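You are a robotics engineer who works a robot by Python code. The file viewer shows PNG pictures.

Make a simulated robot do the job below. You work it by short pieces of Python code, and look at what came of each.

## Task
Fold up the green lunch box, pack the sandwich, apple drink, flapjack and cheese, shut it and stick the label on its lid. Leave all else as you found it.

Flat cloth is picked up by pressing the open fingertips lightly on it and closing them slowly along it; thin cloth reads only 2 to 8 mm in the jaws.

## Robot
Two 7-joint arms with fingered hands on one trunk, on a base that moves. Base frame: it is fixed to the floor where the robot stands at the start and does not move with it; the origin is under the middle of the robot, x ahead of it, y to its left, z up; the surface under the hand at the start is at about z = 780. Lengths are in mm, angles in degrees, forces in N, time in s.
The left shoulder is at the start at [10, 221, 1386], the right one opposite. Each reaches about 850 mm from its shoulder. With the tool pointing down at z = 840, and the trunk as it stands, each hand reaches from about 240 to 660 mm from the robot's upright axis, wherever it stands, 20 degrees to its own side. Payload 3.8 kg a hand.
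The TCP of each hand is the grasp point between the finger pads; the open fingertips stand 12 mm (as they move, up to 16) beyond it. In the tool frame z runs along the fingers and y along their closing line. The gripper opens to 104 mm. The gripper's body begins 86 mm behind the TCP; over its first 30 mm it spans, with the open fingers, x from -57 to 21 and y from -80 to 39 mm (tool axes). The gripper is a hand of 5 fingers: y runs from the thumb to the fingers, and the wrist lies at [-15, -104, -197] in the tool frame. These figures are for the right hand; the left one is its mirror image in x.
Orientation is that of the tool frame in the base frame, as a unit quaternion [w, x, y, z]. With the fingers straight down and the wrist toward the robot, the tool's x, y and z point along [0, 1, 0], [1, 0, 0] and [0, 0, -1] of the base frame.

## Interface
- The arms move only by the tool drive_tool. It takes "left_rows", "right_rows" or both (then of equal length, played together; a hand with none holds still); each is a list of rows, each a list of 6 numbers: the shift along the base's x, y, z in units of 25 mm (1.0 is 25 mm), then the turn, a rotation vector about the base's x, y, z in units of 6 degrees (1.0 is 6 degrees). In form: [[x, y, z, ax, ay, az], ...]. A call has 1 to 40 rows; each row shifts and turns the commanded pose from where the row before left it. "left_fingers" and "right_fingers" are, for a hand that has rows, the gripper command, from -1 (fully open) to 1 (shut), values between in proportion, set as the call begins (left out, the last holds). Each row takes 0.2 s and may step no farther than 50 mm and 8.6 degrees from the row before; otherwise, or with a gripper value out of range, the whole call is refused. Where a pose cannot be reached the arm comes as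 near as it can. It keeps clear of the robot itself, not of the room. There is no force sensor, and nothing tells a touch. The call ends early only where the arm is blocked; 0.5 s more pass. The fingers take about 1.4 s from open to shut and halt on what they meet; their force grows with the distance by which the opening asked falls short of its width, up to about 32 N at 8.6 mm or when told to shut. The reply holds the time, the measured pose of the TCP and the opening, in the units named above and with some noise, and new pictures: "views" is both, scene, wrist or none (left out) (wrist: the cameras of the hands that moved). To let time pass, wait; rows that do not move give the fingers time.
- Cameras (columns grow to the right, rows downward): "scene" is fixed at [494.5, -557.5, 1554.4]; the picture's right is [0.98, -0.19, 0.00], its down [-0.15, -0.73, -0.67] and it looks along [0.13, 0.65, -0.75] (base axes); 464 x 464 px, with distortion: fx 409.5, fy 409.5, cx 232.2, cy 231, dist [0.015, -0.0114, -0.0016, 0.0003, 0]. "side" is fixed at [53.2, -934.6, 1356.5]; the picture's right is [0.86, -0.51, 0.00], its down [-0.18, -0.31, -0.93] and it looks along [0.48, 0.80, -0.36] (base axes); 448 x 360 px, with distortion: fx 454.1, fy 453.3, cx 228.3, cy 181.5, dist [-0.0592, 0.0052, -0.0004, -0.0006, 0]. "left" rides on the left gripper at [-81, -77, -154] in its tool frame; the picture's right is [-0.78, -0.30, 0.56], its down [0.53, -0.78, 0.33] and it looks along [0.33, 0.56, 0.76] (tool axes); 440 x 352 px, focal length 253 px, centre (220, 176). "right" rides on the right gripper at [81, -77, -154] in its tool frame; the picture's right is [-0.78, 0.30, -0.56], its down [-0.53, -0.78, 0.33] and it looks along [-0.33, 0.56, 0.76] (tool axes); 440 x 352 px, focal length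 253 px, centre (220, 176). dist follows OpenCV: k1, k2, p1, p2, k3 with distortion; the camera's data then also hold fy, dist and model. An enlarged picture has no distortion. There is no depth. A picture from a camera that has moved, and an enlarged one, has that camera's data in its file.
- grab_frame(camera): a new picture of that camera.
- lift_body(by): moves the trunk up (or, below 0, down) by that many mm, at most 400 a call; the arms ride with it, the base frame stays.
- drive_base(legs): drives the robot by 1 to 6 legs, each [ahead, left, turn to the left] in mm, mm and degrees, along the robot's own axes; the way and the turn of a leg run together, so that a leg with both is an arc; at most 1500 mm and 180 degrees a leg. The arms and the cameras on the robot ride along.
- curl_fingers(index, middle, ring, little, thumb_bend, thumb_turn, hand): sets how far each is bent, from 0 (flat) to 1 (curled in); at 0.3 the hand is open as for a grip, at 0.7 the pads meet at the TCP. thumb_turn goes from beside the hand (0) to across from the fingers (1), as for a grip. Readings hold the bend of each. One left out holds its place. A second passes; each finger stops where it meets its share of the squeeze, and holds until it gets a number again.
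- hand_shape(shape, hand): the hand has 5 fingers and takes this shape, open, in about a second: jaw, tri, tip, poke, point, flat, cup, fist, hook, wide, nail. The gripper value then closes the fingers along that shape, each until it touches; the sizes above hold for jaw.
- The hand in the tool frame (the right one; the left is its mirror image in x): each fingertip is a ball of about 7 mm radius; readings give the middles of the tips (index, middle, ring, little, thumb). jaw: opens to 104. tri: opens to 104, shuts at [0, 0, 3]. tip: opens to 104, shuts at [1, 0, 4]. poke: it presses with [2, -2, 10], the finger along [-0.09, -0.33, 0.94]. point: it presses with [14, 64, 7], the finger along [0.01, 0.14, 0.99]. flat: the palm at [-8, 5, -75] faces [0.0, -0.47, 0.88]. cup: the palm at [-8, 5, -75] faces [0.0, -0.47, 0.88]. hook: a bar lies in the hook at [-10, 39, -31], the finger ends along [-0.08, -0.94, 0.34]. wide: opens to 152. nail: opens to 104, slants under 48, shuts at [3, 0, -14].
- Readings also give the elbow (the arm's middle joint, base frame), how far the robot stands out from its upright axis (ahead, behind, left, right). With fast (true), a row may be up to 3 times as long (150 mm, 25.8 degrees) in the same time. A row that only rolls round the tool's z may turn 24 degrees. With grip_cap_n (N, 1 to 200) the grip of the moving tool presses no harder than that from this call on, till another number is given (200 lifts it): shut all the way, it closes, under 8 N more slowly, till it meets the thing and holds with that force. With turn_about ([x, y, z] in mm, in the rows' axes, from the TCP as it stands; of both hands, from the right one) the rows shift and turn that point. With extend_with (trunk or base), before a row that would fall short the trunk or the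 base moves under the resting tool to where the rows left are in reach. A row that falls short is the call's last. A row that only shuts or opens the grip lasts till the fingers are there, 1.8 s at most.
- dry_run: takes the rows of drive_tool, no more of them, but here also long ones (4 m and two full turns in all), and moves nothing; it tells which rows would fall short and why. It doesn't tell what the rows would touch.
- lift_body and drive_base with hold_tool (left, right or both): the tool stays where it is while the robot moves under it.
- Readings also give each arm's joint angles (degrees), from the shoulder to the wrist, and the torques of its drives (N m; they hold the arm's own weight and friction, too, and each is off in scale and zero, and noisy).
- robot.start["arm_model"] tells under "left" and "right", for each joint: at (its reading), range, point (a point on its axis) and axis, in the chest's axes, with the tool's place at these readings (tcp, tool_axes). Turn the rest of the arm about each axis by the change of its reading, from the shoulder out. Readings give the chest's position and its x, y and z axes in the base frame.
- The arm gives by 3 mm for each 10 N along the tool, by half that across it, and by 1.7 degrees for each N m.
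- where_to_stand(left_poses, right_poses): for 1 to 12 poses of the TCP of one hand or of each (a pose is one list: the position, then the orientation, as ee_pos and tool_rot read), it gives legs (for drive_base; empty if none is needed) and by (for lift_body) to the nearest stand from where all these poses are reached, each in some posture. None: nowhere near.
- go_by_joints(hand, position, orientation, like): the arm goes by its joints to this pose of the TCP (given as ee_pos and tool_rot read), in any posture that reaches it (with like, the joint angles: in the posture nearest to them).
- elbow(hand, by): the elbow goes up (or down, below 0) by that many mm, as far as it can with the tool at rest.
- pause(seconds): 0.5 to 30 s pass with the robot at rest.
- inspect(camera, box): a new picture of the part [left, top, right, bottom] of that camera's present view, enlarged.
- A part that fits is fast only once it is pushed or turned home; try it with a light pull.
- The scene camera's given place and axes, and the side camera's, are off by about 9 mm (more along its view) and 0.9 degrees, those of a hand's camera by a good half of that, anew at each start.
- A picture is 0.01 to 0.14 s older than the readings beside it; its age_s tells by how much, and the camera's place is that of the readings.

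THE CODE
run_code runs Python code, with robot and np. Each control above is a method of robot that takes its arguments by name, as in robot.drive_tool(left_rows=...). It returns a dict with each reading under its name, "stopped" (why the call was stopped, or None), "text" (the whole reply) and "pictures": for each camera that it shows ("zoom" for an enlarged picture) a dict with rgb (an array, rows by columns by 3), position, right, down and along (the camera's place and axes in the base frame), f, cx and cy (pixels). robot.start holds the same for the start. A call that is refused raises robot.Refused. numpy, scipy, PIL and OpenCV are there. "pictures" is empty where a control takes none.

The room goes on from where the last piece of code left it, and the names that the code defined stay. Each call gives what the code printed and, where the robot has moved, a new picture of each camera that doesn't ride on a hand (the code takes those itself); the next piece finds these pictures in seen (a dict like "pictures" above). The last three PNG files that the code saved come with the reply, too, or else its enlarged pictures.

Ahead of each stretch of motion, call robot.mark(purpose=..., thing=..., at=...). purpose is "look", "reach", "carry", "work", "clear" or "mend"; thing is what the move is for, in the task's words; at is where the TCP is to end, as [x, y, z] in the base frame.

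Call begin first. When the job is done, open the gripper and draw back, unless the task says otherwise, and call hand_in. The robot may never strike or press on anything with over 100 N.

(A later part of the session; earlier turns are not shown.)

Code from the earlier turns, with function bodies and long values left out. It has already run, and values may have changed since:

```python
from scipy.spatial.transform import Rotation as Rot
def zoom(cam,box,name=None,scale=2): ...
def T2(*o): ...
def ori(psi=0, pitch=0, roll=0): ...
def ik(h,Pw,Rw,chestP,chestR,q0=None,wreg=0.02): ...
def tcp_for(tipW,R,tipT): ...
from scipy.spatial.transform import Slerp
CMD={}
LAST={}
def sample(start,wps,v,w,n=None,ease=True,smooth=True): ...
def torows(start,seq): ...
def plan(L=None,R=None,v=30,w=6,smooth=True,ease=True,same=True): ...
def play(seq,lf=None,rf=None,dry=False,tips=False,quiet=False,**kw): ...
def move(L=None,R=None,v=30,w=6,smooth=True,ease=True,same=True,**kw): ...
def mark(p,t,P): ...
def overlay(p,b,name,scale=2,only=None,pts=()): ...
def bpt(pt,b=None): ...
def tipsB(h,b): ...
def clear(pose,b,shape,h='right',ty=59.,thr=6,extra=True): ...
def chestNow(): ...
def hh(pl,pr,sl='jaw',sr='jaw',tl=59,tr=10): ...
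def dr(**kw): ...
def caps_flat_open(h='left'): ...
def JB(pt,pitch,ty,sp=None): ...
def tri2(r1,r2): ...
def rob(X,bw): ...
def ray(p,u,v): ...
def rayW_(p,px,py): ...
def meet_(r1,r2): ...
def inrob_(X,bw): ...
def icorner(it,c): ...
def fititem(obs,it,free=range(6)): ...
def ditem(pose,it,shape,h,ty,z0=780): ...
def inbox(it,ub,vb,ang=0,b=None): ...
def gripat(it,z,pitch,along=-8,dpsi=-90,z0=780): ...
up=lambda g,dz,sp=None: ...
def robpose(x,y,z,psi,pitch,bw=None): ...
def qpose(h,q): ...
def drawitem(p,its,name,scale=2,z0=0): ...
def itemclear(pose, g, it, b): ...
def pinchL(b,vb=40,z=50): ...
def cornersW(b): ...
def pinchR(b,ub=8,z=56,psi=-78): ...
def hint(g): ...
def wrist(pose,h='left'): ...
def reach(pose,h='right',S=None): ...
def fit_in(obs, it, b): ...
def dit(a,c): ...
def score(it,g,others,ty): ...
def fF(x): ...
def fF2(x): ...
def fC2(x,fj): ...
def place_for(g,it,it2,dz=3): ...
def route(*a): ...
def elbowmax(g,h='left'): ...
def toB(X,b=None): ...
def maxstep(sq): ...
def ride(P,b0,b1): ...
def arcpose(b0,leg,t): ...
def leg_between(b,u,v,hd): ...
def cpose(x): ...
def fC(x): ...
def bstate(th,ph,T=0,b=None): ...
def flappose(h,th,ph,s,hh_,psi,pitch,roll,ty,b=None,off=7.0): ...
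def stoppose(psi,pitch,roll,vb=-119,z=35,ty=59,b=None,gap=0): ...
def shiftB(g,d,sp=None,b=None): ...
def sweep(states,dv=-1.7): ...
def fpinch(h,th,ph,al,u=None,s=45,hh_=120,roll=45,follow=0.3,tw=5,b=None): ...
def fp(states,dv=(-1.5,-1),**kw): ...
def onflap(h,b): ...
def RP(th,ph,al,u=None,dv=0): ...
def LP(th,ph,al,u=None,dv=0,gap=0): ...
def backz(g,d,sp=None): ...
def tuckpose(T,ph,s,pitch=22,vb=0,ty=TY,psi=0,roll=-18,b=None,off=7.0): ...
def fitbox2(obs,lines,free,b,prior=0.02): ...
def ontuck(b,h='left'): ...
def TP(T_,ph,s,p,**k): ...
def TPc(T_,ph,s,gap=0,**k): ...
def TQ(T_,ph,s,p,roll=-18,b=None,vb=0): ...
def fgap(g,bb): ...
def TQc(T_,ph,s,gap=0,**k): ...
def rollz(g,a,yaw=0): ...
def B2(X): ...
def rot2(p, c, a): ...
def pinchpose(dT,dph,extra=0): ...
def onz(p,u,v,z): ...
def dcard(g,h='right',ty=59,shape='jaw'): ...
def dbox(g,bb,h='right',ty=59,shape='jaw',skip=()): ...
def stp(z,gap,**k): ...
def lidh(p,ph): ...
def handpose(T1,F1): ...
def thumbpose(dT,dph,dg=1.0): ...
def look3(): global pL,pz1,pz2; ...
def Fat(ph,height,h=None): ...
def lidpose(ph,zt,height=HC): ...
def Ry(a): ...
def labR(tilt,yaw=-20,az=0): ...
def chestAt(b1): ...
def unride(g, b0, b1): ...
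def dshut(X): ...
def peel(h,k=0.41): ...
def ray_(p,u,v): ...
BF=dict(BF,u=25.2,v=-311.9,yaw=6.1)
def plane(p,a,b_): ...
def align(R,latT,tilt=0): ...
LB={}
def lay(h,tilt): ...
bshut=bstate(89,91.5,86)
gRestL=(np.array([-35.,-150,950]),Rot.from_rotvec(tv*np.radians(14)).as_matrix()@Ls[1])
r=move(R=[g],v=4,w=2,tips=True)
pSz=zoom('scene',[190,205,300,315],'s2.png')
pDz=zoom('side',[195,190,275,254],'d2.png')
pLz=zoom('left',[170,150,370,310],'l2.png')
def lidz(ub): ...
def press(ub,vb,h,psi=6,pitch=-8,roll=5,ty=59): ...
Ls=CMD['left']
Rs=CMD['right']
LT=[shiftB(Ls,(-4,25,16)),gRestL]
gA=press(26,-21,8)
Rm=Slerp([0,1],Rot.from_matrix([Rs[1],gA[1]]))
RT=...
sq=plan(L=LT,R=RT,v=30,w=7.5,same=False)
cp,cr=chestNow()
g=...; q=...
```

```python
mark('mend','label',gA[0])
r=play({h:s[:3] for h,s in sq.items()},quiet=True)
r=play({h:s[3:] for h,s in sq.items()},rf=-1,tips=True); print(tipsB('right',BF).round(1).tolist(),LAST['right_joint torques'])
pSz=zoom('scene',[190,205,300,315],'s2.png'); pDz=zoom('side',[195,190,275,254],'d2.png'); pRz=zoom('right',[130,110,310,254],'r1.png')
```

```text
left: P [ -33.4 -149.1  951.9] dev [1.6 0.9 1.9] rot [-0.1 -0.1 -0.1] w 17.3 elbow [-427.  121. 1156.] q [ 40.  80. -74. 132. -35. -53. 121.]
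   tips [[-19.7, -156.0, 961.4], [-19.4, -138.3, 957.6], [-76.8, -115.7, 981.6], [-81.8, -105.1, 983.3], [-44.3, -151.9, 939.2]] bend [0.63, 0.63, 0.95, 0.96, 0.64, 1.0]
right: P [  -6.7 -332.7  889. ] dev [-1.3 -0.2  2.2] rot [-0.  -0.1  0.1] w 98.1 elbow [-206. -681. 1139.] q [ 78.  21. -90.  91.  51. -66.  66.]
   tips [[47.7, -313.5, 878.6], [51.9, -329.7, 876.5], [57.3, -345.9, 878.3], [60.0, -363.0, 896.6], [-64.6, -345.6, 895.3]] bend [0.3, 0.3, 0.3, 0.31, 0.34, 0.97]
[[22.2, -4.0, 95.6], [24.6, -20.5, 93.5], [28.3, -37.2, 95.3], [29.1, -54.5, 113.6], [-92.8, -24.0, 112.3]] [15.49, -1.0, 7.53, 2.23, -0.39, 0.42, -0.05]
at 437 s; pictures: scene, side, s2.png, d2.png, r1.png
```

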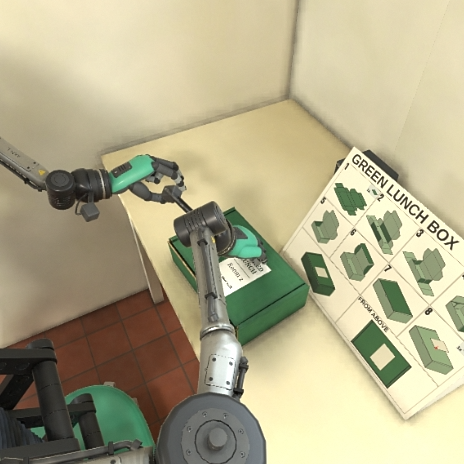

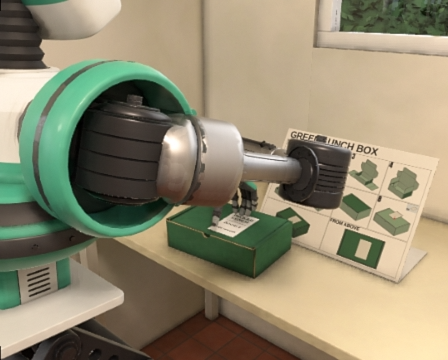

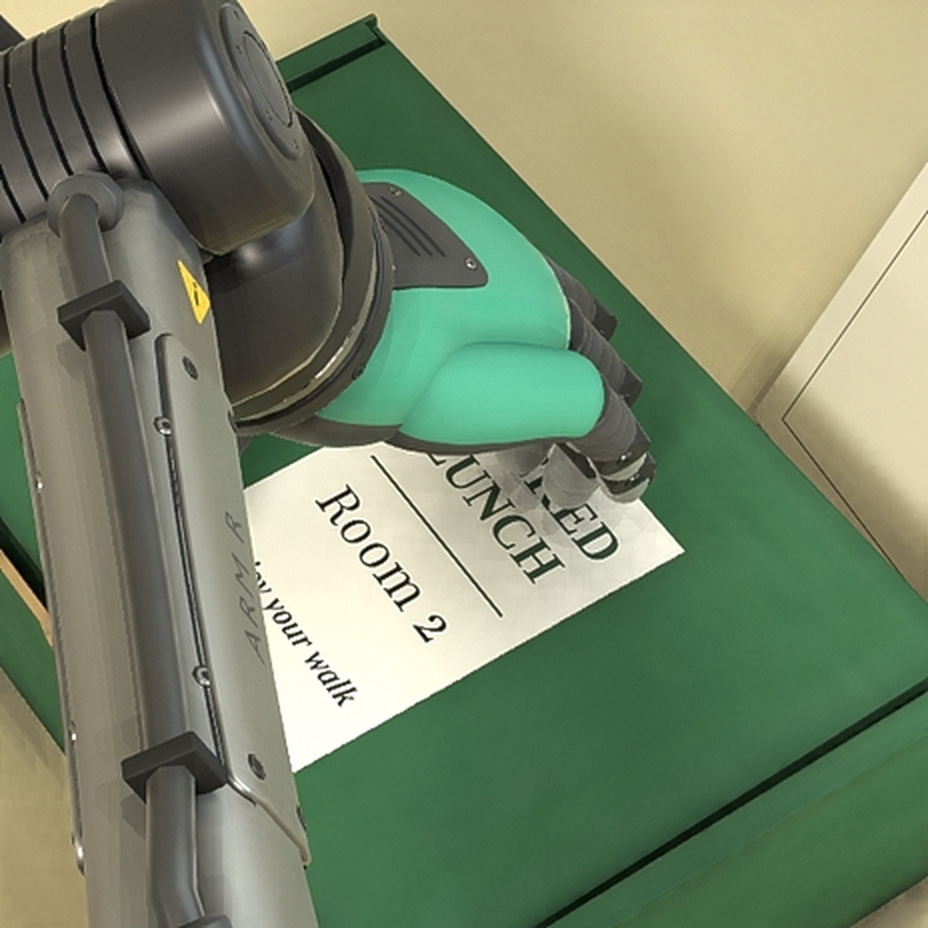

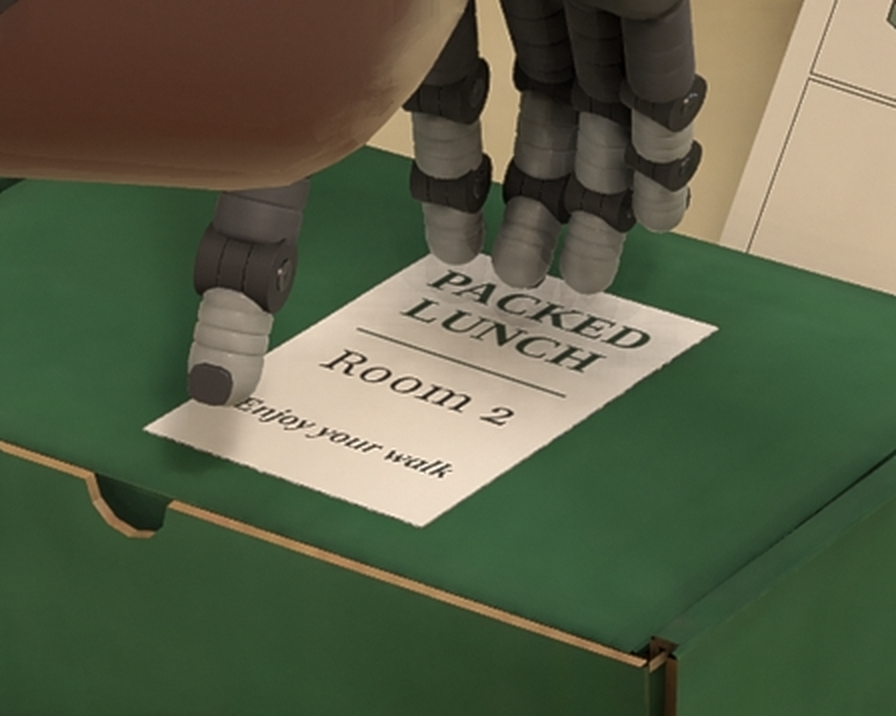

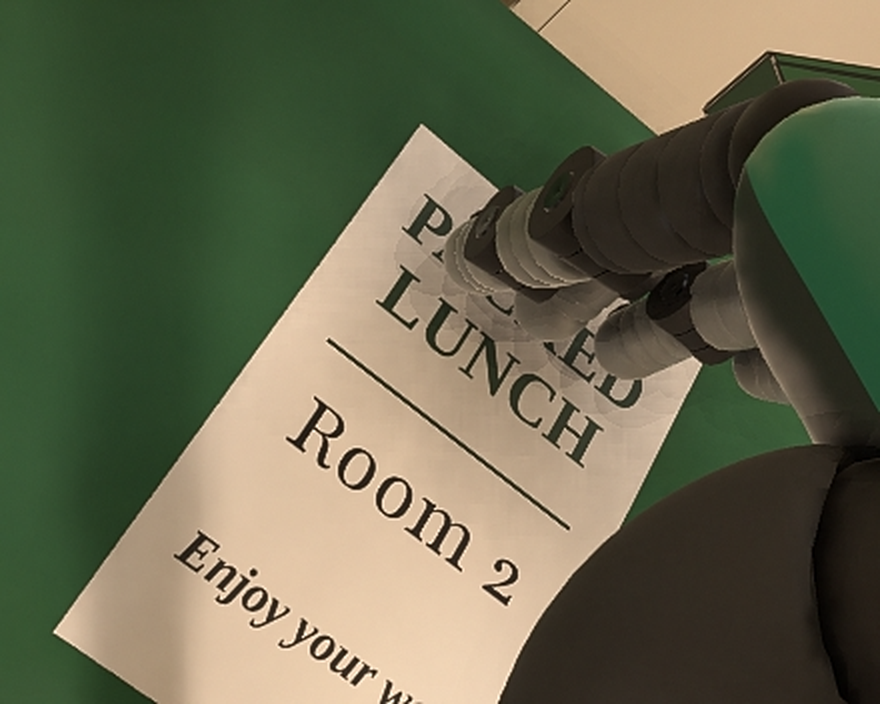

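```python
print('ring',B2(T2((pDz,589,267),(pRz,626,346))[0]).round(1),'idx',B2(T2((pDz,455,238),(pRz,477,258))[0]).round(1),'line end',B2(T2((pDz,565,396),(pRz,570,528),(pSz,502,616))[0]).round(1),'NL',B2(T2((pDz,142,430),(pRz,52,632))[0]).round(1))
g1=shiftB(CMD['right'],(0,0,-11.0))
r=move(R=[g1],v=4,w=2,tips=True); print(tipsB('right',BF).round(1).tolist(),LAST['right_joint torques'])
pDz=zoom('side',[230,206,260,230],'d2.png')
```

```text
ring [ 24.9 -39.1  94.1] idx [19.3 -6.4 94.9] line end [ -3.  -51.8  77.3] NL [-67.1  16.4  75.1]
right: P [  -3.8 -332.3  879.4] dev [1.5 0.1 3.6] rot [ 0.1 -0.7  0.1] w 97.7 elbow [-209. -682. 1133.] q [ 78.  21. -91.  90.  49. -65.  67.]
   tips [[50.7, -313.1, 869.7], [54.1, -329.8, 867.5], [60.2, -345.5, 869.4], [62.7, -362.6, 887.7], [-61.8, -345.3, 885.0]] bend [0.3, 0.31, 0.3, 0.31, 0.34, 0.97]
[[25.2, -3.9, 86.7], [26.9, -20.9, 84.5], [31.3, -37.1, 86.4], [31.9, -54.4, 104.7], [-90.0, -23.9, 102.0]] [12.71, -0.47, 5.04, 1.5, 0.03, 0.14, -0.01]
at 439 s; pictures: scene, side, d2.png
```

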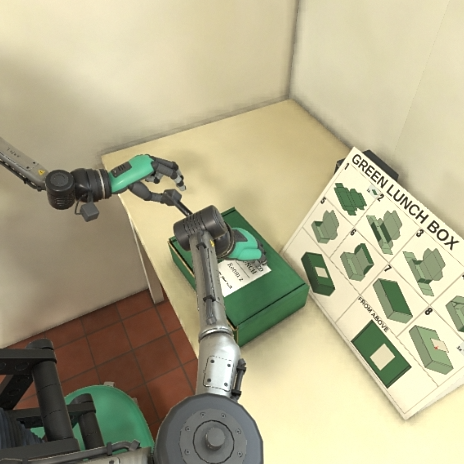

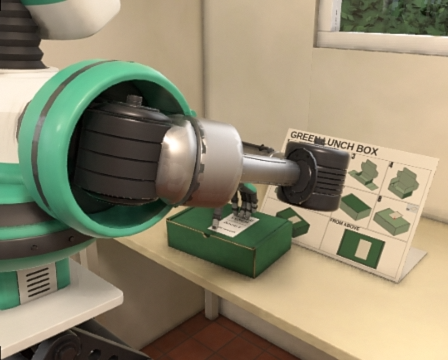

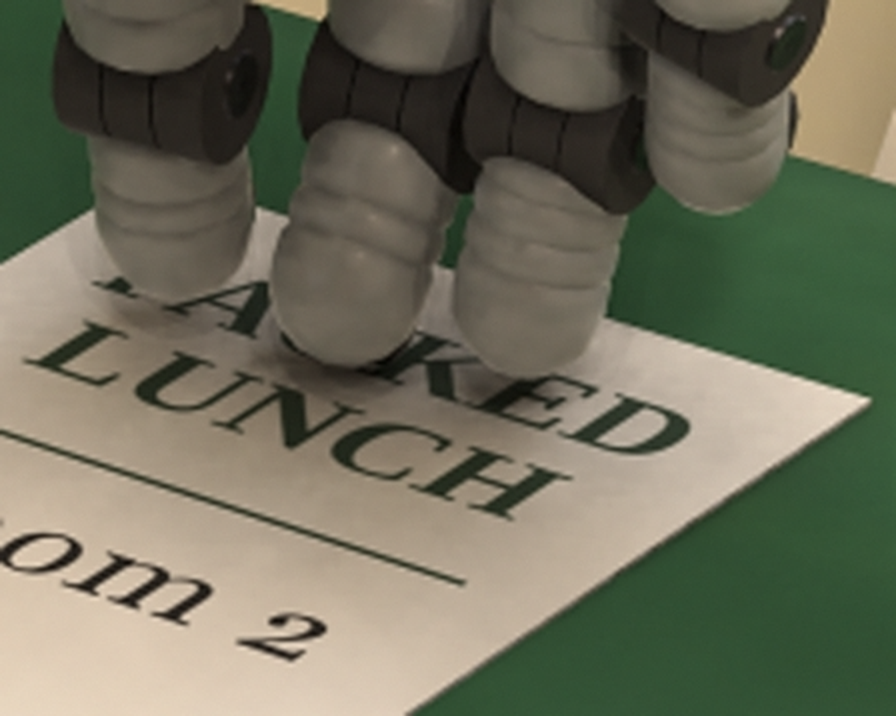

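```python
g2=shiftB(CMD['right'],(10,0,0.3))
r=move(R=[g2],v=4,w=2,tips=True); print(tipsB('right',BF).round(1).tolist(),LAST['right_joint torques'])
pSz=zoom('scene',[190,205,300,315],'s2.png'); pDz=zoom('side',[195,190,275,254],'d2.png'); pRz=zoom('right',[130,110,310,254],'r1.png')
```

```text
right: P [   2.9 -330.1  879.9] dev [-1.7  1.3  3.8] rot [ 0.2 -1.   0.1] w 98.3 elbow [-209. -674. 1129.] q [ 78.  20. -90.  88.  50. -64.  65.]
   tips [[57.5, -310.9, 870.4], [62.6, -327.2, 867.4], [67.0, -343.3, 870.1], [69.4, -360.4, 888.4], [-55.1, -343.1, 885.3]] bend [0.3, 0.3, 0.3, 0.31, 0.34, 0.97]
[[32.2, -2.4, 87.4], [35.5, -19.2, 84.4], [38.3, -35.7, 87.1], [38.8, -52.9, 105.4], [-83.1, -22.5, 102.3]] [12.35, -0.19, 4.78, 0.51, -0.32, 0.13, 0.05]
at 440 s; pictures: scene, side, s2.png, d2.png, r1.png
```

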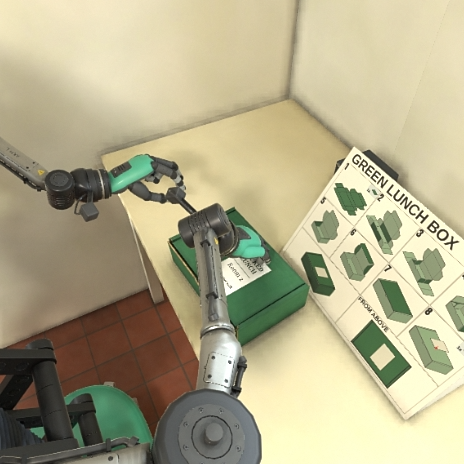

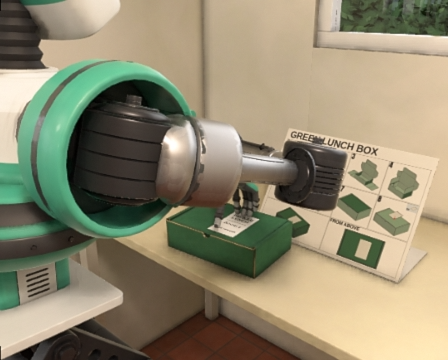

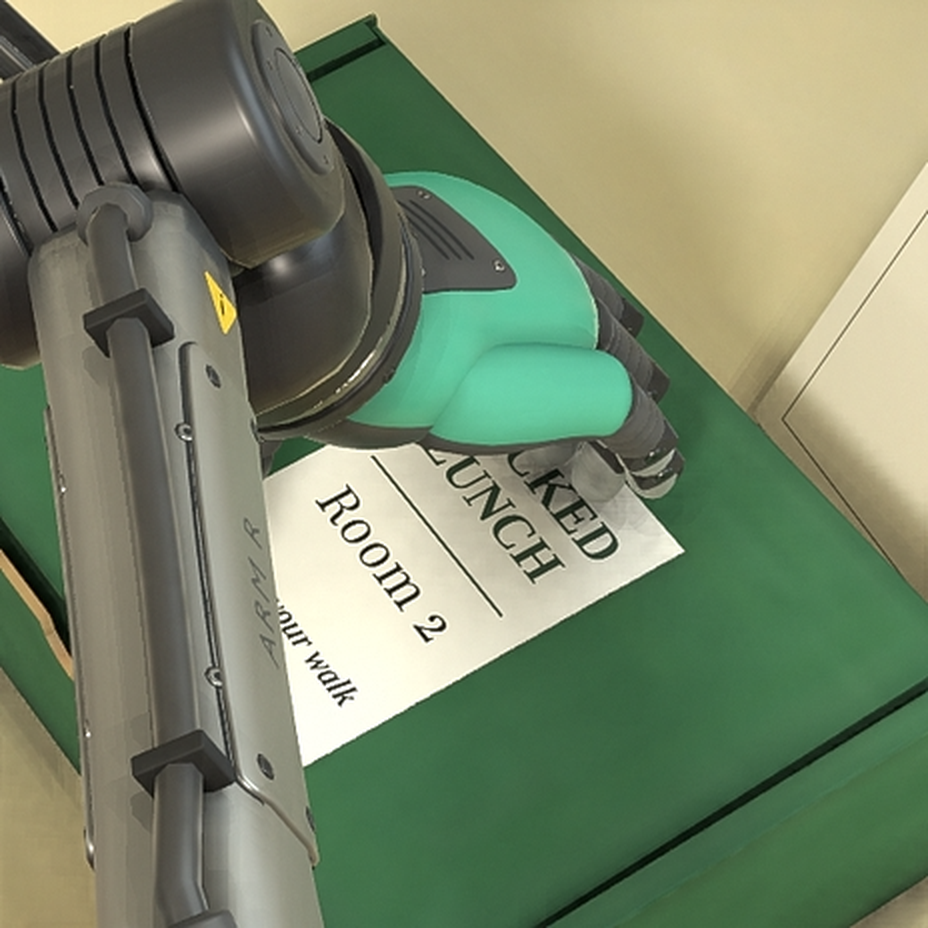

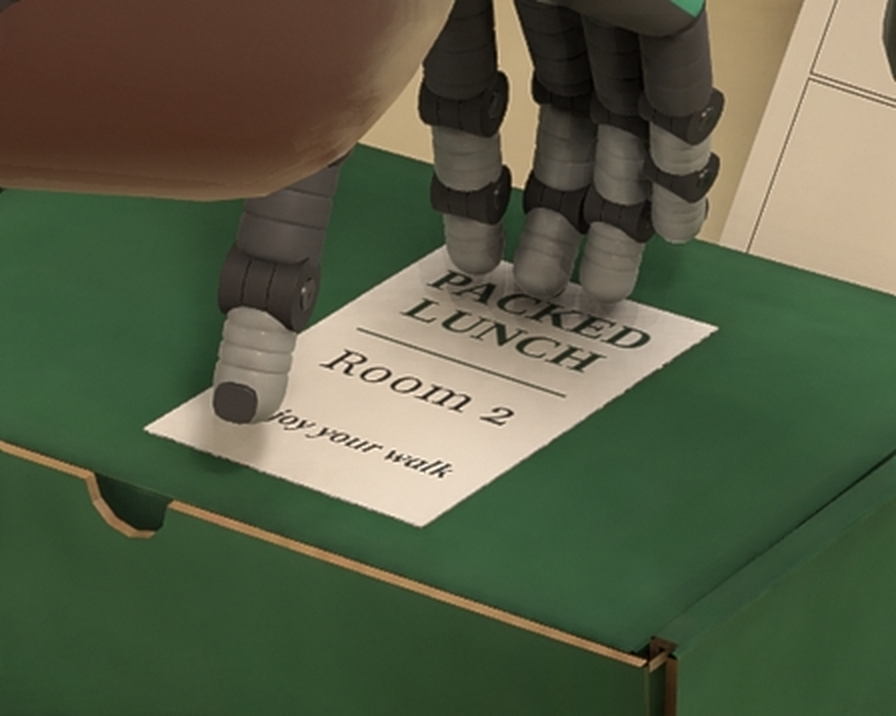

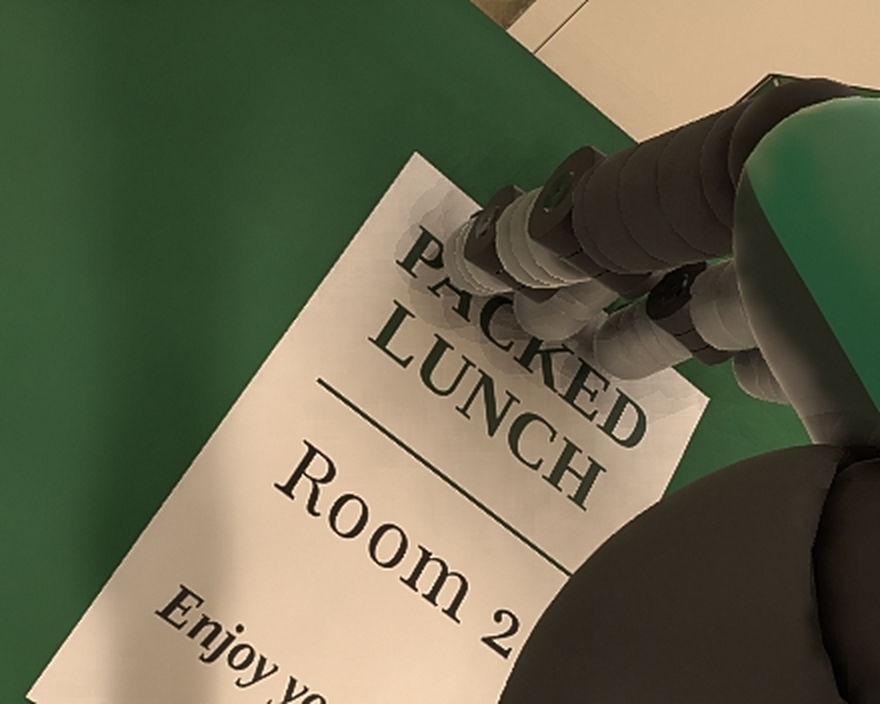

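```python
Rs=CMD['right']; u0=35.5
def st(ub,d=0): return shiftB(Rs,(ub-u0,0,0.026*(ub-u0)-d))
mark('work','label (smooth it down on the lid)',st(-48)[0])
def seg(a,b_,n): return [(a[0]+(b_[0]-a[0])*(i+1)/n,a[1]) for i in range(n)]
s1=seg(Rs,st(28,1),1)+seg(st(28,1),st(27,6),2)+[st(27,6)]
r=play({'right':s1},tips=True); print(tipsB('right',BF).round(1).tolist(),LAST['right_joint torques'])
s2=[st(24,0.5)]+seg(st(24,0.5),st(-9,0.5),3)+seg(st(-9,0.5),st(-12,6),2)+[st(-12,6)]
r=play({'right':s2},tips=True); print(tipsB('right',BF).round(1).tolist(),LAST['right_joint torques'])
pDz=zoom('side',[195,190,275,254],'d2.png'); pSz=zoom('scene',[130,180,320,370],'s2.png')
```

```text
right: P [  -0.3 -330.1  878.3] dev [3.6 2.2 8.5] rot [ 0.4 -2.   0.1] w 98.3 elbow [-209. -679. 1128.] q [ 77.  20. -91.  90.  47. -64.  67.]
   tips [[54.4, -310.8, 869.9], [62.9, -326.2, 867.4], [64.0, -343.2, 869.7], [66.0, -360.4, 887.9], [-58.8, -343.7, 883.5]] bend [0.3, 0.28, 0.3, 0.31, 0.34, 0.97]
[[29.1, -2.0, 86.9], [36.0, -18.2, 84.4], [35.2, -35.2, 86.7], [35.5, -52.5, 104.9], [-86.9, -22.7, 100.5]] [7.25, 0.1, 1.97, 1.38, 1.16, -0.57, -0.04]
right: P [ -39.7 -336.5  876.5] dev [ 3.  -0.1  7.7] rot [ 0.3 -2.   0.2] w 98.1 elbow [-214. -694. 1128.] q [ 77.  24. -92.  99.  44. -68.  73.]
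   tips [[15.0, -317.2, 868.0], [18.3, -334.6, 865.4], [24.6, -349.6, 867.8], [26.7, -366.8, 886.1], [-97.3, -350.1, 881.0]] bend [0.3, 0.31, 0.3, 0.31, 0.34, 0.97]
[[-10.7, -4.2, 85.0], [-9.3, -21.8, 82.4], [-4.6, -37.5, 84.8], [-4.3, -54.8, 103.1], [-125.8, -25.0, 98.0]] [7.2, 0.14, 1.02, 1.49, 1.39, -0.49, 0.04]
at 443 s; pictures: scene, side, d2.png, s2.png
```

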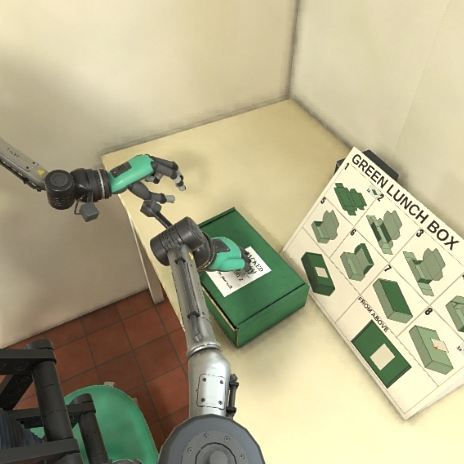

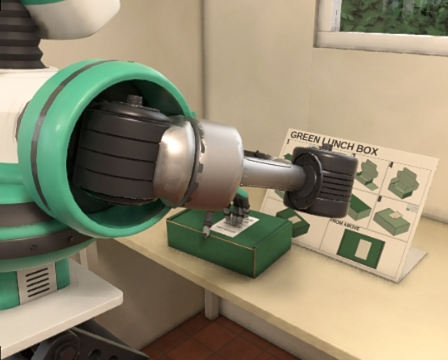

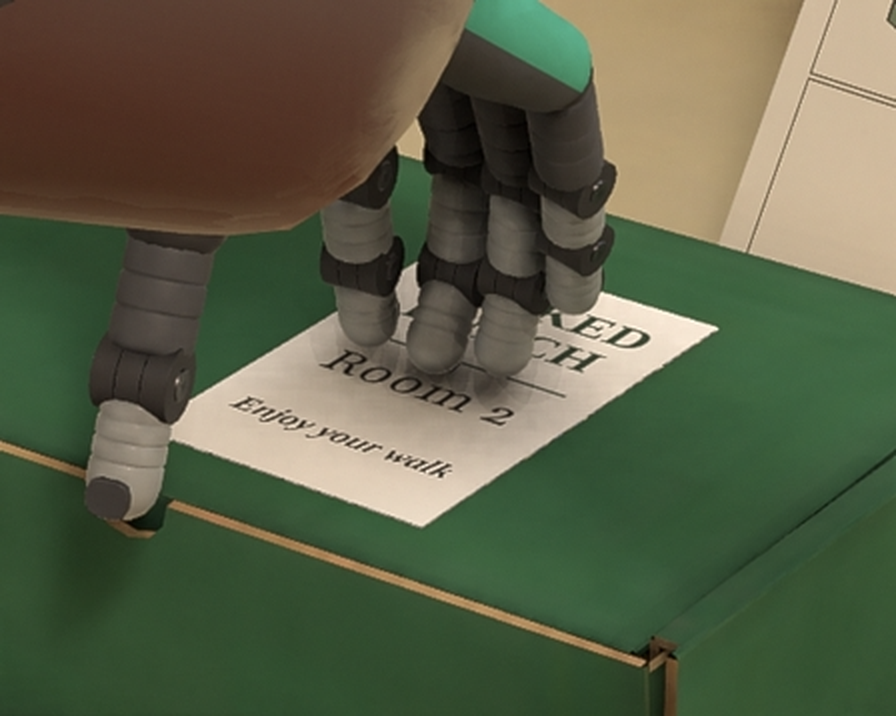

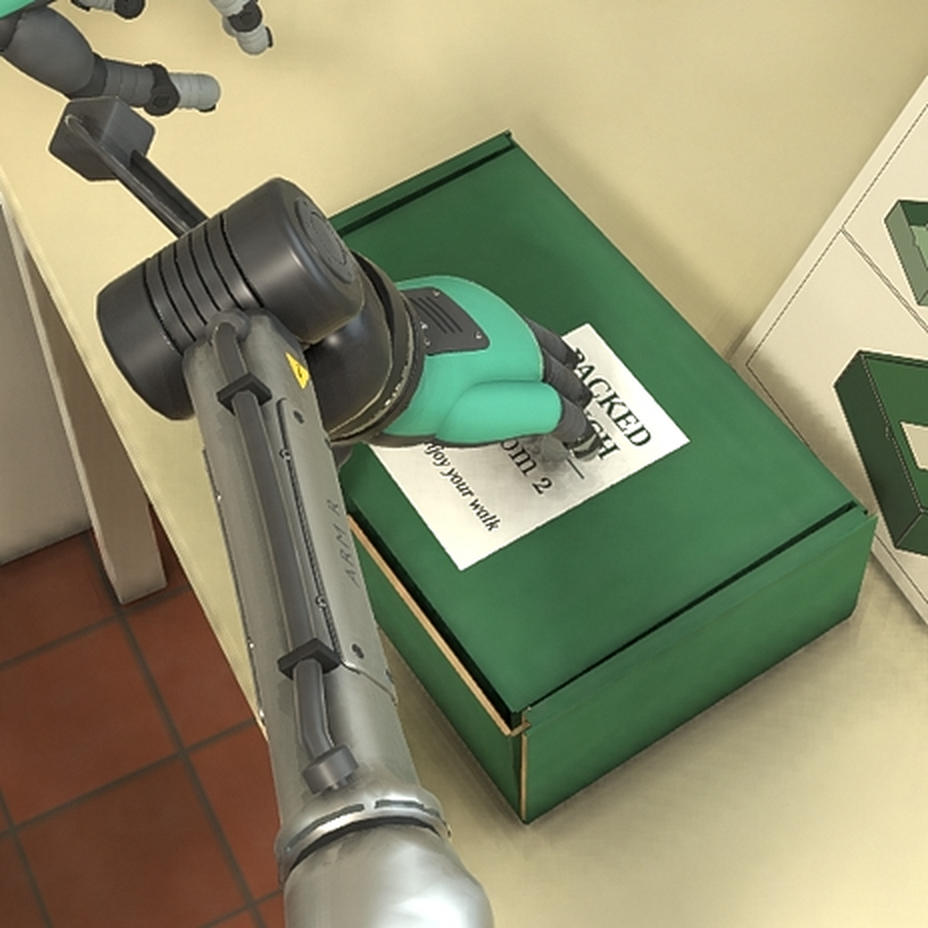

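```python
v0=-20.5
def st(ub,d=0,vb=-20.5): return shiftB(Rs,(ub-u0,vb-v0,0.03*(ub-u0)-d))
s3=[st(-14,0.5)]+seg(st(-14,0.5),st(-47,0.5),3)+seg(st(-47,0.5),st(-50,6),2)+[st(-50,6)]
s4=[st(-53,0.8)]+seg(st(-53,0.8),st(-55,0.8,5),3)+seg(st(-55,0.8,5),st(-35,0.5,5),2)
gEndL=(np.array([-70.,-45,975]),CMD['left'][1])
sl=sample(CMD['left'],[gEndL],20,5,n=len(s3)); print(robot.dry_run(left_rows=torows(CMD['left'],sl),right_rows=torows(CMD['right'],s3))['text'][:120],elbowmax(gEndL),min(hh(a,b_,tl=59,tr=59)[0] for a,b_ in zip(sl,s3)),hh(gEndL,st(-55,0,5),tl=59,tr=59))
r=play({'left':sl,'right':s3},lf=-1,tips=True); print(tipsB('right',BF).round(1).tolist(),LAST['right_joint torques'])
r=play({'right':s4},tips=True); print(tipsB('right',BF).round(1).tolist(),LAST['right_joint torques'])
pSz=zoom('scene',[130,180,320,370],'s2.png')
```

```text
every row is in reach
left fingertips at the last pose, as now bent (base frame): [[445.0, 178.0, 985.0], [439.0, 195.0, 131 71 (126, 'cam', 'cam')
left: P [-69.5 -45.8 976.1] dev [ 0.5 -0.8  1.1] rot [-0.1 -0.1 -0.1] w 98.7 elbow [-499.  127. 1247.] q [ 42. 103. -78. 134. -50. -41. 146.]
   tips [[-24.5, -46.3, 1014.0], [-23.6, -30.2, 1009.7], [-112.9, -12.4, 1005.8], [-117.8, -1.9, 1007.5], [-112.1, -55.1, 936.7]] bend [0.3, 0.3, 0.95, 0.96, 0.33, 0.97]
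right: P [ -77.  -339.   876.4] dev [3.5 1.5 8.9] rot [ 0.4 -2.3  0.2] w 97.8 elbow [-222. -709. 1123.] q [ 76.  27. -94. 108.  41. -71.  78.]
   tips [[-22.3, -319.6, 868.3], [-16.6, -336.0, 867.2], [-12.6, -352.0, 868.0], [-10.6, -369.2, 886.3], [-135.1, -351.8, 881.5]] bend [0.3, 0.3, 0.3, 0.31, 0.34, 0.97]
[[-48.0, -2.6, 85.3], [-44.2, -19.5, 84.2], [-41.9, -35.9, 85.0], [-41.7, -53.2, 103.3], [-163.6, -22.6, 98.5]] [5.5, -0.16, 0.29, 1.68, 1.45, -0.44, 0.05]
right: P [ -69.8 -314.5  877.9] dev [-1.6 -1.   4.5] rot [ 0.1 -0.9  0.4] w 95.9 elbow [-210. -682. 1127.] q [ 76.  21. -93. 102.  44. -71.  77.]
   tips [[-15.4, -295.0, 868.3], [-16.9, -311.5, 865.9], [-5.7, -327.4, 868.0], [-3.1, -344.5, 886.3], [-127.5, -327.7, 883.0]] bend [0.3, 0.35, 0.3, 0.31, 0.34, 0.97]
[[-38.6, 21.1, 85.3], [-41.8, 4.9, 82.9], [-32.3, -12.1, 85.0], [-31.7, -29.4, 103.3], [-153.6, 0.5, 100.0]] [11.14, 0.38, 4.48, 0.42, -0.37, 0.08, 0.02]
at 447 s; pictures: scene, side, s2.png
```

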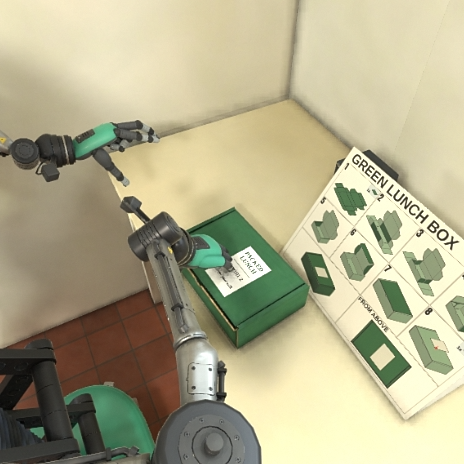

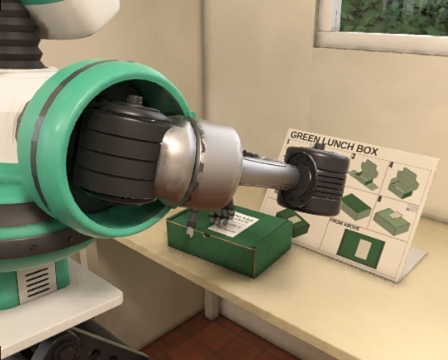

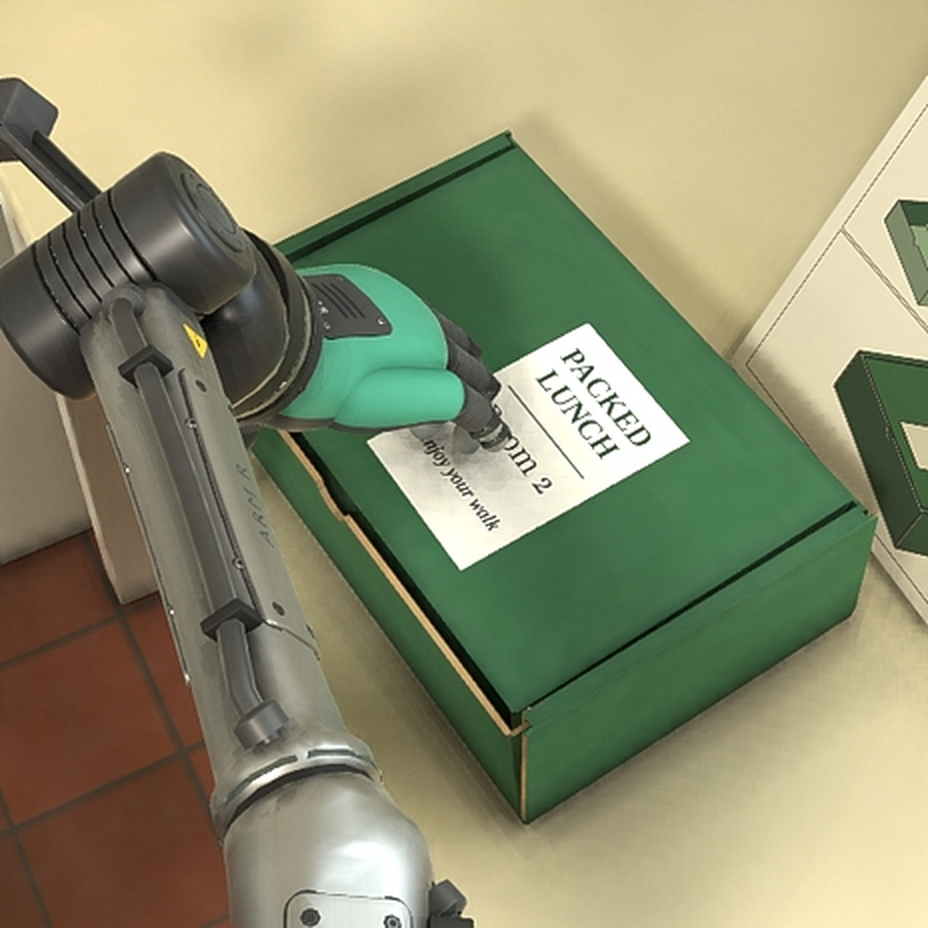

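```python
def patch():
    p=robot.inspect(camera='scene',box=[285,275,320,310])['pictures']['zoom']; a=np.asarray(p['rgb']).astype(float); return (a[...,1]>a[...,0]*1.25)
m0=patch()
def ok(): m=patch(); d=(m^m0).mean(); print('diff',round(d,3)); return d<0.06
r=play({'right':seg(st(-35,0.5,5),st(-11,0.5,5),2)},quiet=True); assert ok()
r=play({'right':seg(st(-11,0.5,5),st(13,0.5,5),2)},quiet=True); assert ok()
s5=seg(st(13,0.5,5),st(35,0.5,5),2)+seg(st(35,0.5,5),st(34,0.8,-48),4)+seg(st(34,0.8,-48),st(8,1,-48),2)
r=play({'right':s5},quiet=True); assert ok()
r=play({'right':seg(st(8,1,-48),st(-58,1,-47),5)},tips=True); print(tipsB('right',BF).round(1).tolist(),LAST['right_joint torques'])
pSz=zoom('scene',[130,180,320,370],'s2.png')
```

```text
diff 0.016
diff 0.02
diff 0.059
right: P [ -85.1 -367.2  877.4] dev [0.5 0.5 5.1] rot [ 0.2 -1.1  0.1] w 98.3 elbow [-231. -734. 1127.] q [ 75.  32. -93. 112.  42. -71.  76.]
   tips [[-30.5, -347.9, 868.1], [-26.0, -364.2, 865.5], [-20.9, -380.3, 867.8], [-18.6, -397.5, 886.1], [-142.4, -380.2, 881.3]] bend [0.3, 0.3, 0.3, 0.31, 0.34, 0.97]
[[-59.2, -29.9, 85.1], [-56.5, -46.6, 82.5], [-53.1, -63.2, 84.8], [-52.6, -80.4, 103.1], [-173.9, -50.1, 98.3]] [9.7, 0.06, 4.4, 2.39, 0.62, -0.22, -0.01]
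at 453 s; pictures: scene, side, s2.png
```

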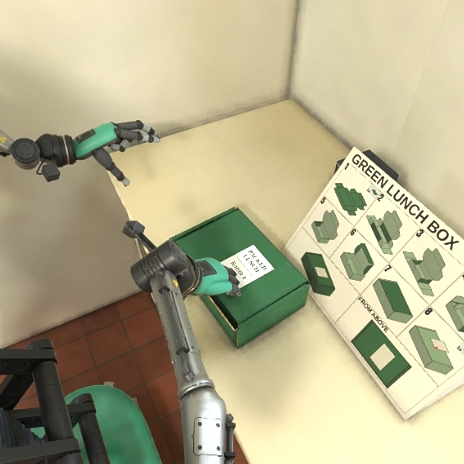

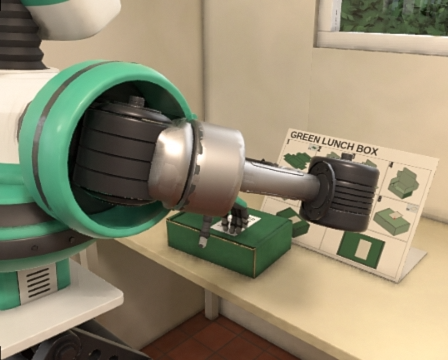

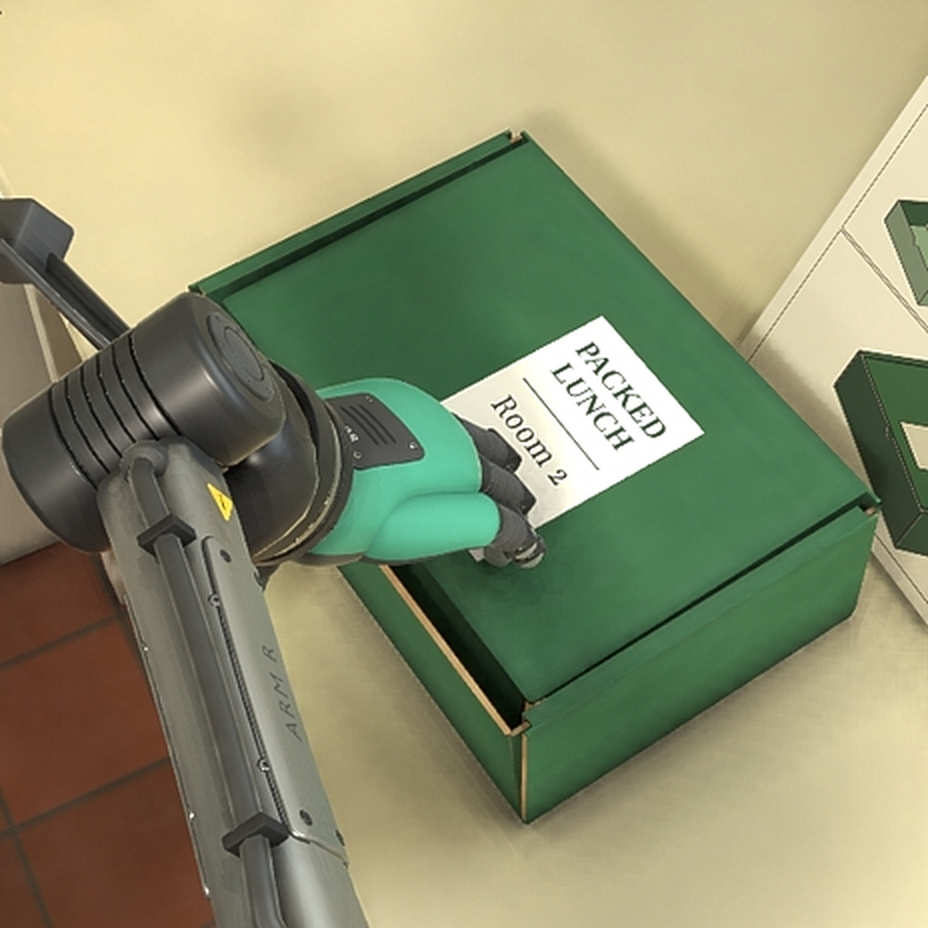

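```python
pa=zoom('scene',[215,300,255,345],'z1.png'); pb=zoom('side',[235,205,300,257],'z2.png'); pc=zoom('scene',[285,270,325,310],'z3.png')
```

```text
at 453 s; pictures: z1.png, z2.png, z3.png
```

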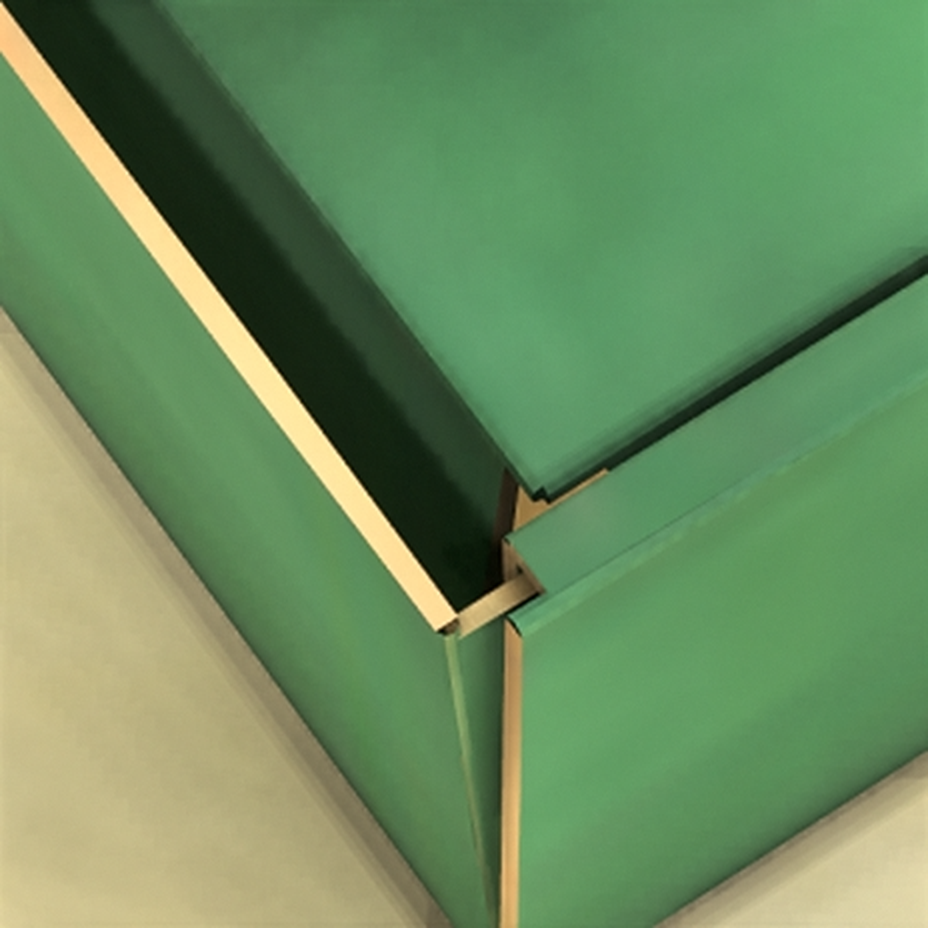

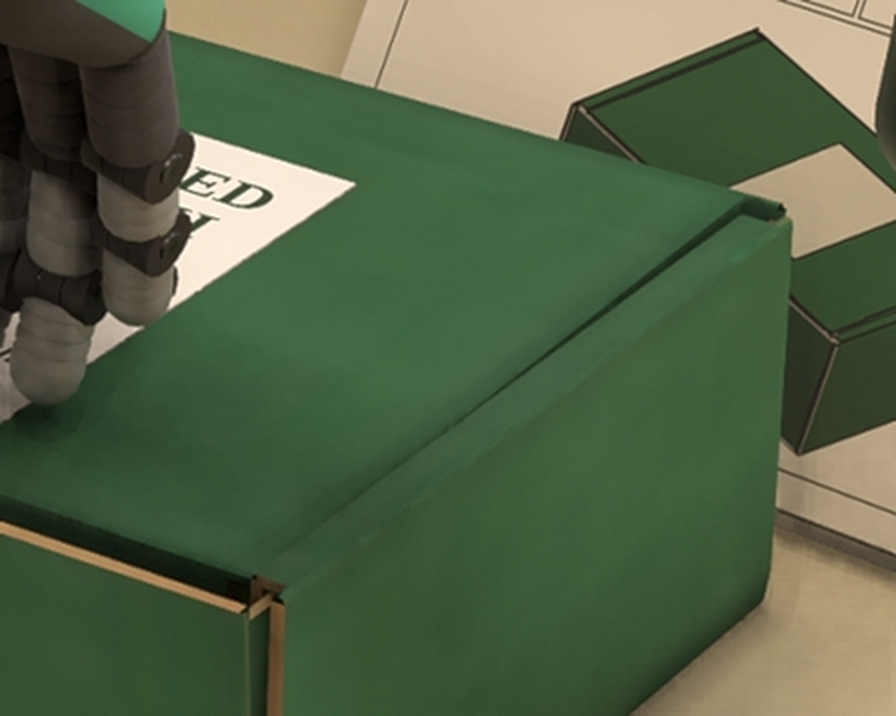

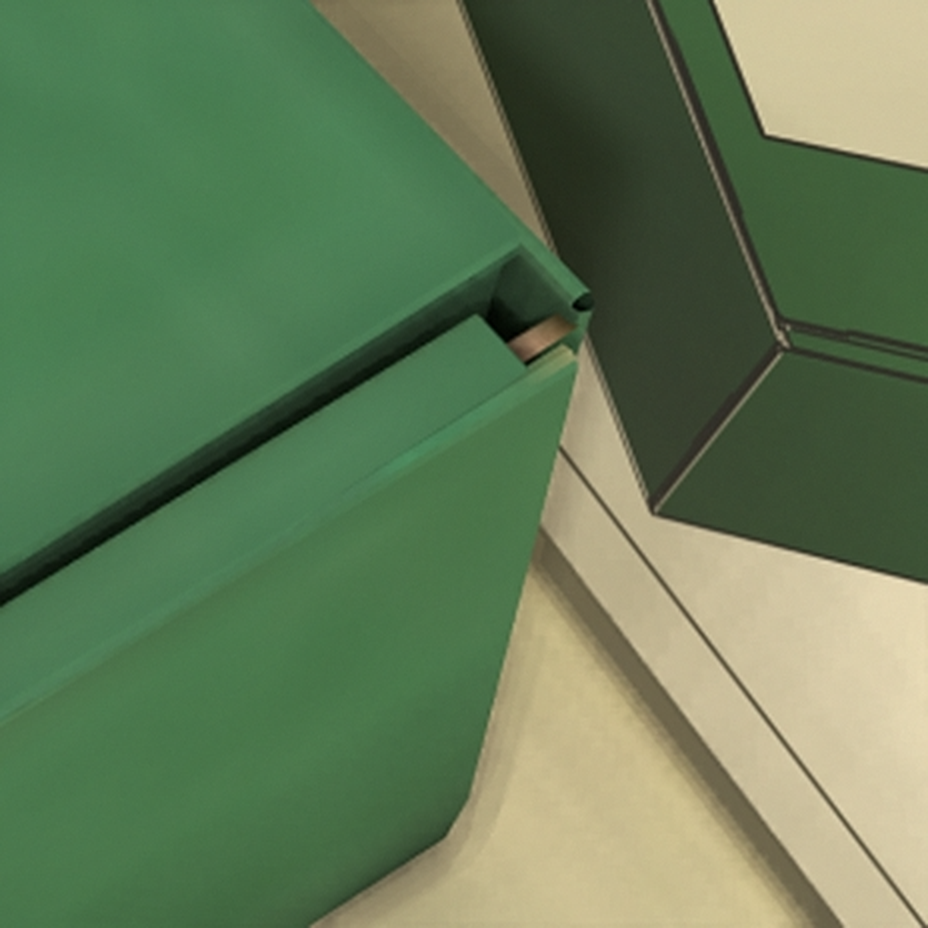

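```python
for k,v in {'back wall top':[(pc,584,299),(pb,781,208)],'side top back':[(pc,574,350),(pb,786,218)],'lid front corner':[(pa,543,495),(pb,255,575)],'front wall top':[(pa,445,630),(pb,245,612)],'side top front':[(pa,515,622),(pb,279,597)],'label FR':[(pSz,707,433),(pb,356,183)],'foot back':[(pc,447,835),(pb,762,603)]}.items():
    X,e=T2(*v); print(k,B2(X).round(1),e)
overlay(pSz,bstate(89,91,84,b=dict(BF,B=90,F=90)),'s1o.png',only=['lid','B','F'])
```

```text
back wall top [  92.  -129.9   76.4] [0.1 0.1]
side top back [  87.3 -133.6   77.2] [0. 0.]
lid front corner [ -78.3 -122.8   73.8] [0.1 0.1]
front wall top [ -94.  -130.4   76.6] [0.4 0.4]
side top front [ -88.8 -133.8   78.1] [0.2 0.2]
label FR [ 54.6 -61.4  76.8] [0.5 0.5]
foot back [  86.1 -133.6   -2.6] [0.1 0.1]
at 453 s; pictures: s1o.png
```

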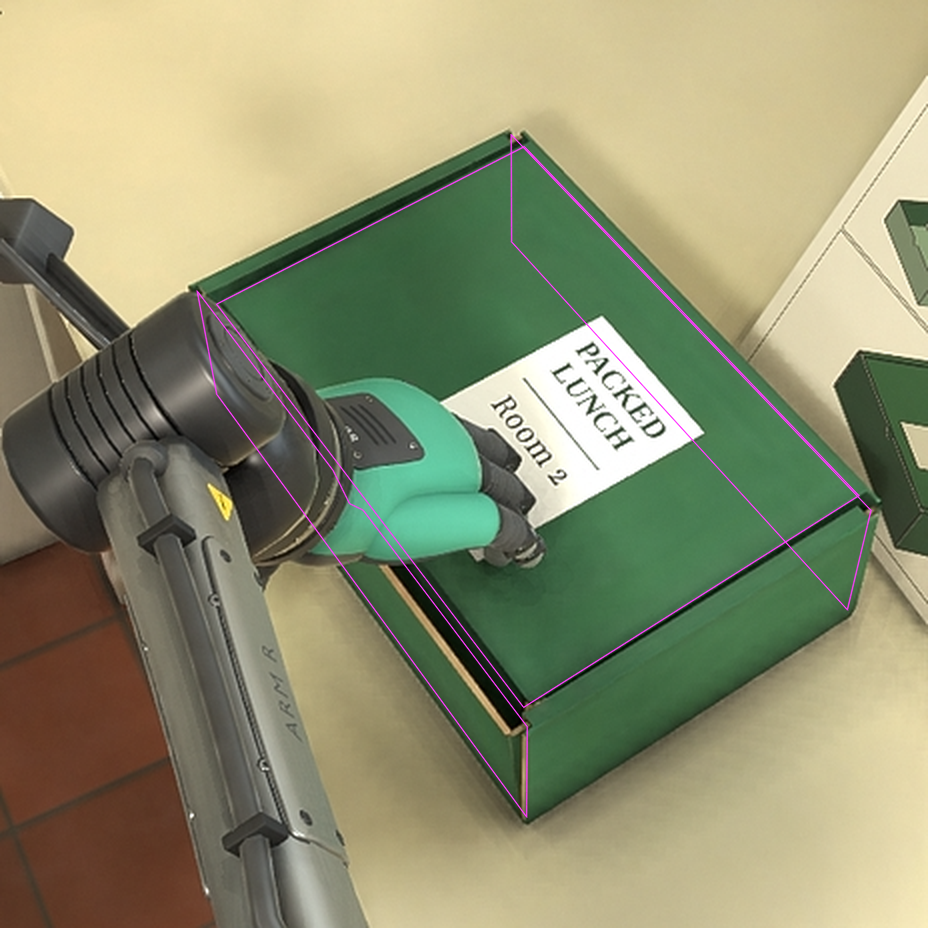

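```python
bshut=bstate(89,91,84,b=dict(BF,B=87.3,F=86.5,u=BF['u']-0.7))
def sq_(h,du=0): return press(8+du,-88,h,psi=0,pitch=9,roll=5)
Rs=CMD['right']; gS=sq_(-6.5)
RT=[shiftB(Rs,(2,-3,18)),(sq_(17,-14)[0],sq_(0)[1]),sq_(5,-1)+(8,),gS+(4,)]
sq=plan(R=RT,v=20,w=6); print(dr(R=RT,v=20,w=6))
for g in sq['right']: print([B2(g[0]+g[1]@np.array(t)).round().tolist() for t in ([-11,59,4],[0,-59,2])],clear(g,bshut,'jaw','right',59,6))
```

```text
(11, 'every row is in reach')
[[-57.0, -49.0, 87.0], [-174.0, -51.0, 107.0]] i/lid:5.9 m/lid:4.4
[[-53.0, -53.0, 96.0], [-171.0, -55.0, 111.0]] 
[[-38.0, -66.0, 98.0], [-156.0, -63.0, 103.0]] 
[[-19.0, -80.0, 99.0], [-137.0, -72.0, 93.0]] 
[[-6.0, -88.0, 99.0], [-122.0, -76.0, 83.0]] 
[[2.0, -88.0, 93.0], [-115.0, -76.0, 78.0]] 
[[7.0, -88.0, 88.0], [-110.0, -76.0, 73.0]] i/lid:5.8 m/lid:4.4
[[7.0, -88.0, 84.0], [-109.0, -76.0, 69.0]] i/lid:1.5 m/lid:0.0 r/lid:2.5
[[8.0, -88.0, 80.0], [-109.0, -76.0, 65.0]] i/lid:-2.4 m/lid:-3.9 r/lid:-1.4
[[8.0, -88.0, 77.0], [-109.0, -76.0, 62.0]] i/lid:-5.4 m/lid:-6.8 r/lid:-4.4
[[8.0, -88.0, 76.0], [-109.0, -76.0, 60.0]] i/lid:-6.8 m/lid:-7.5 r/lid:-5.8
at 453 s; pictures: scene, side
```

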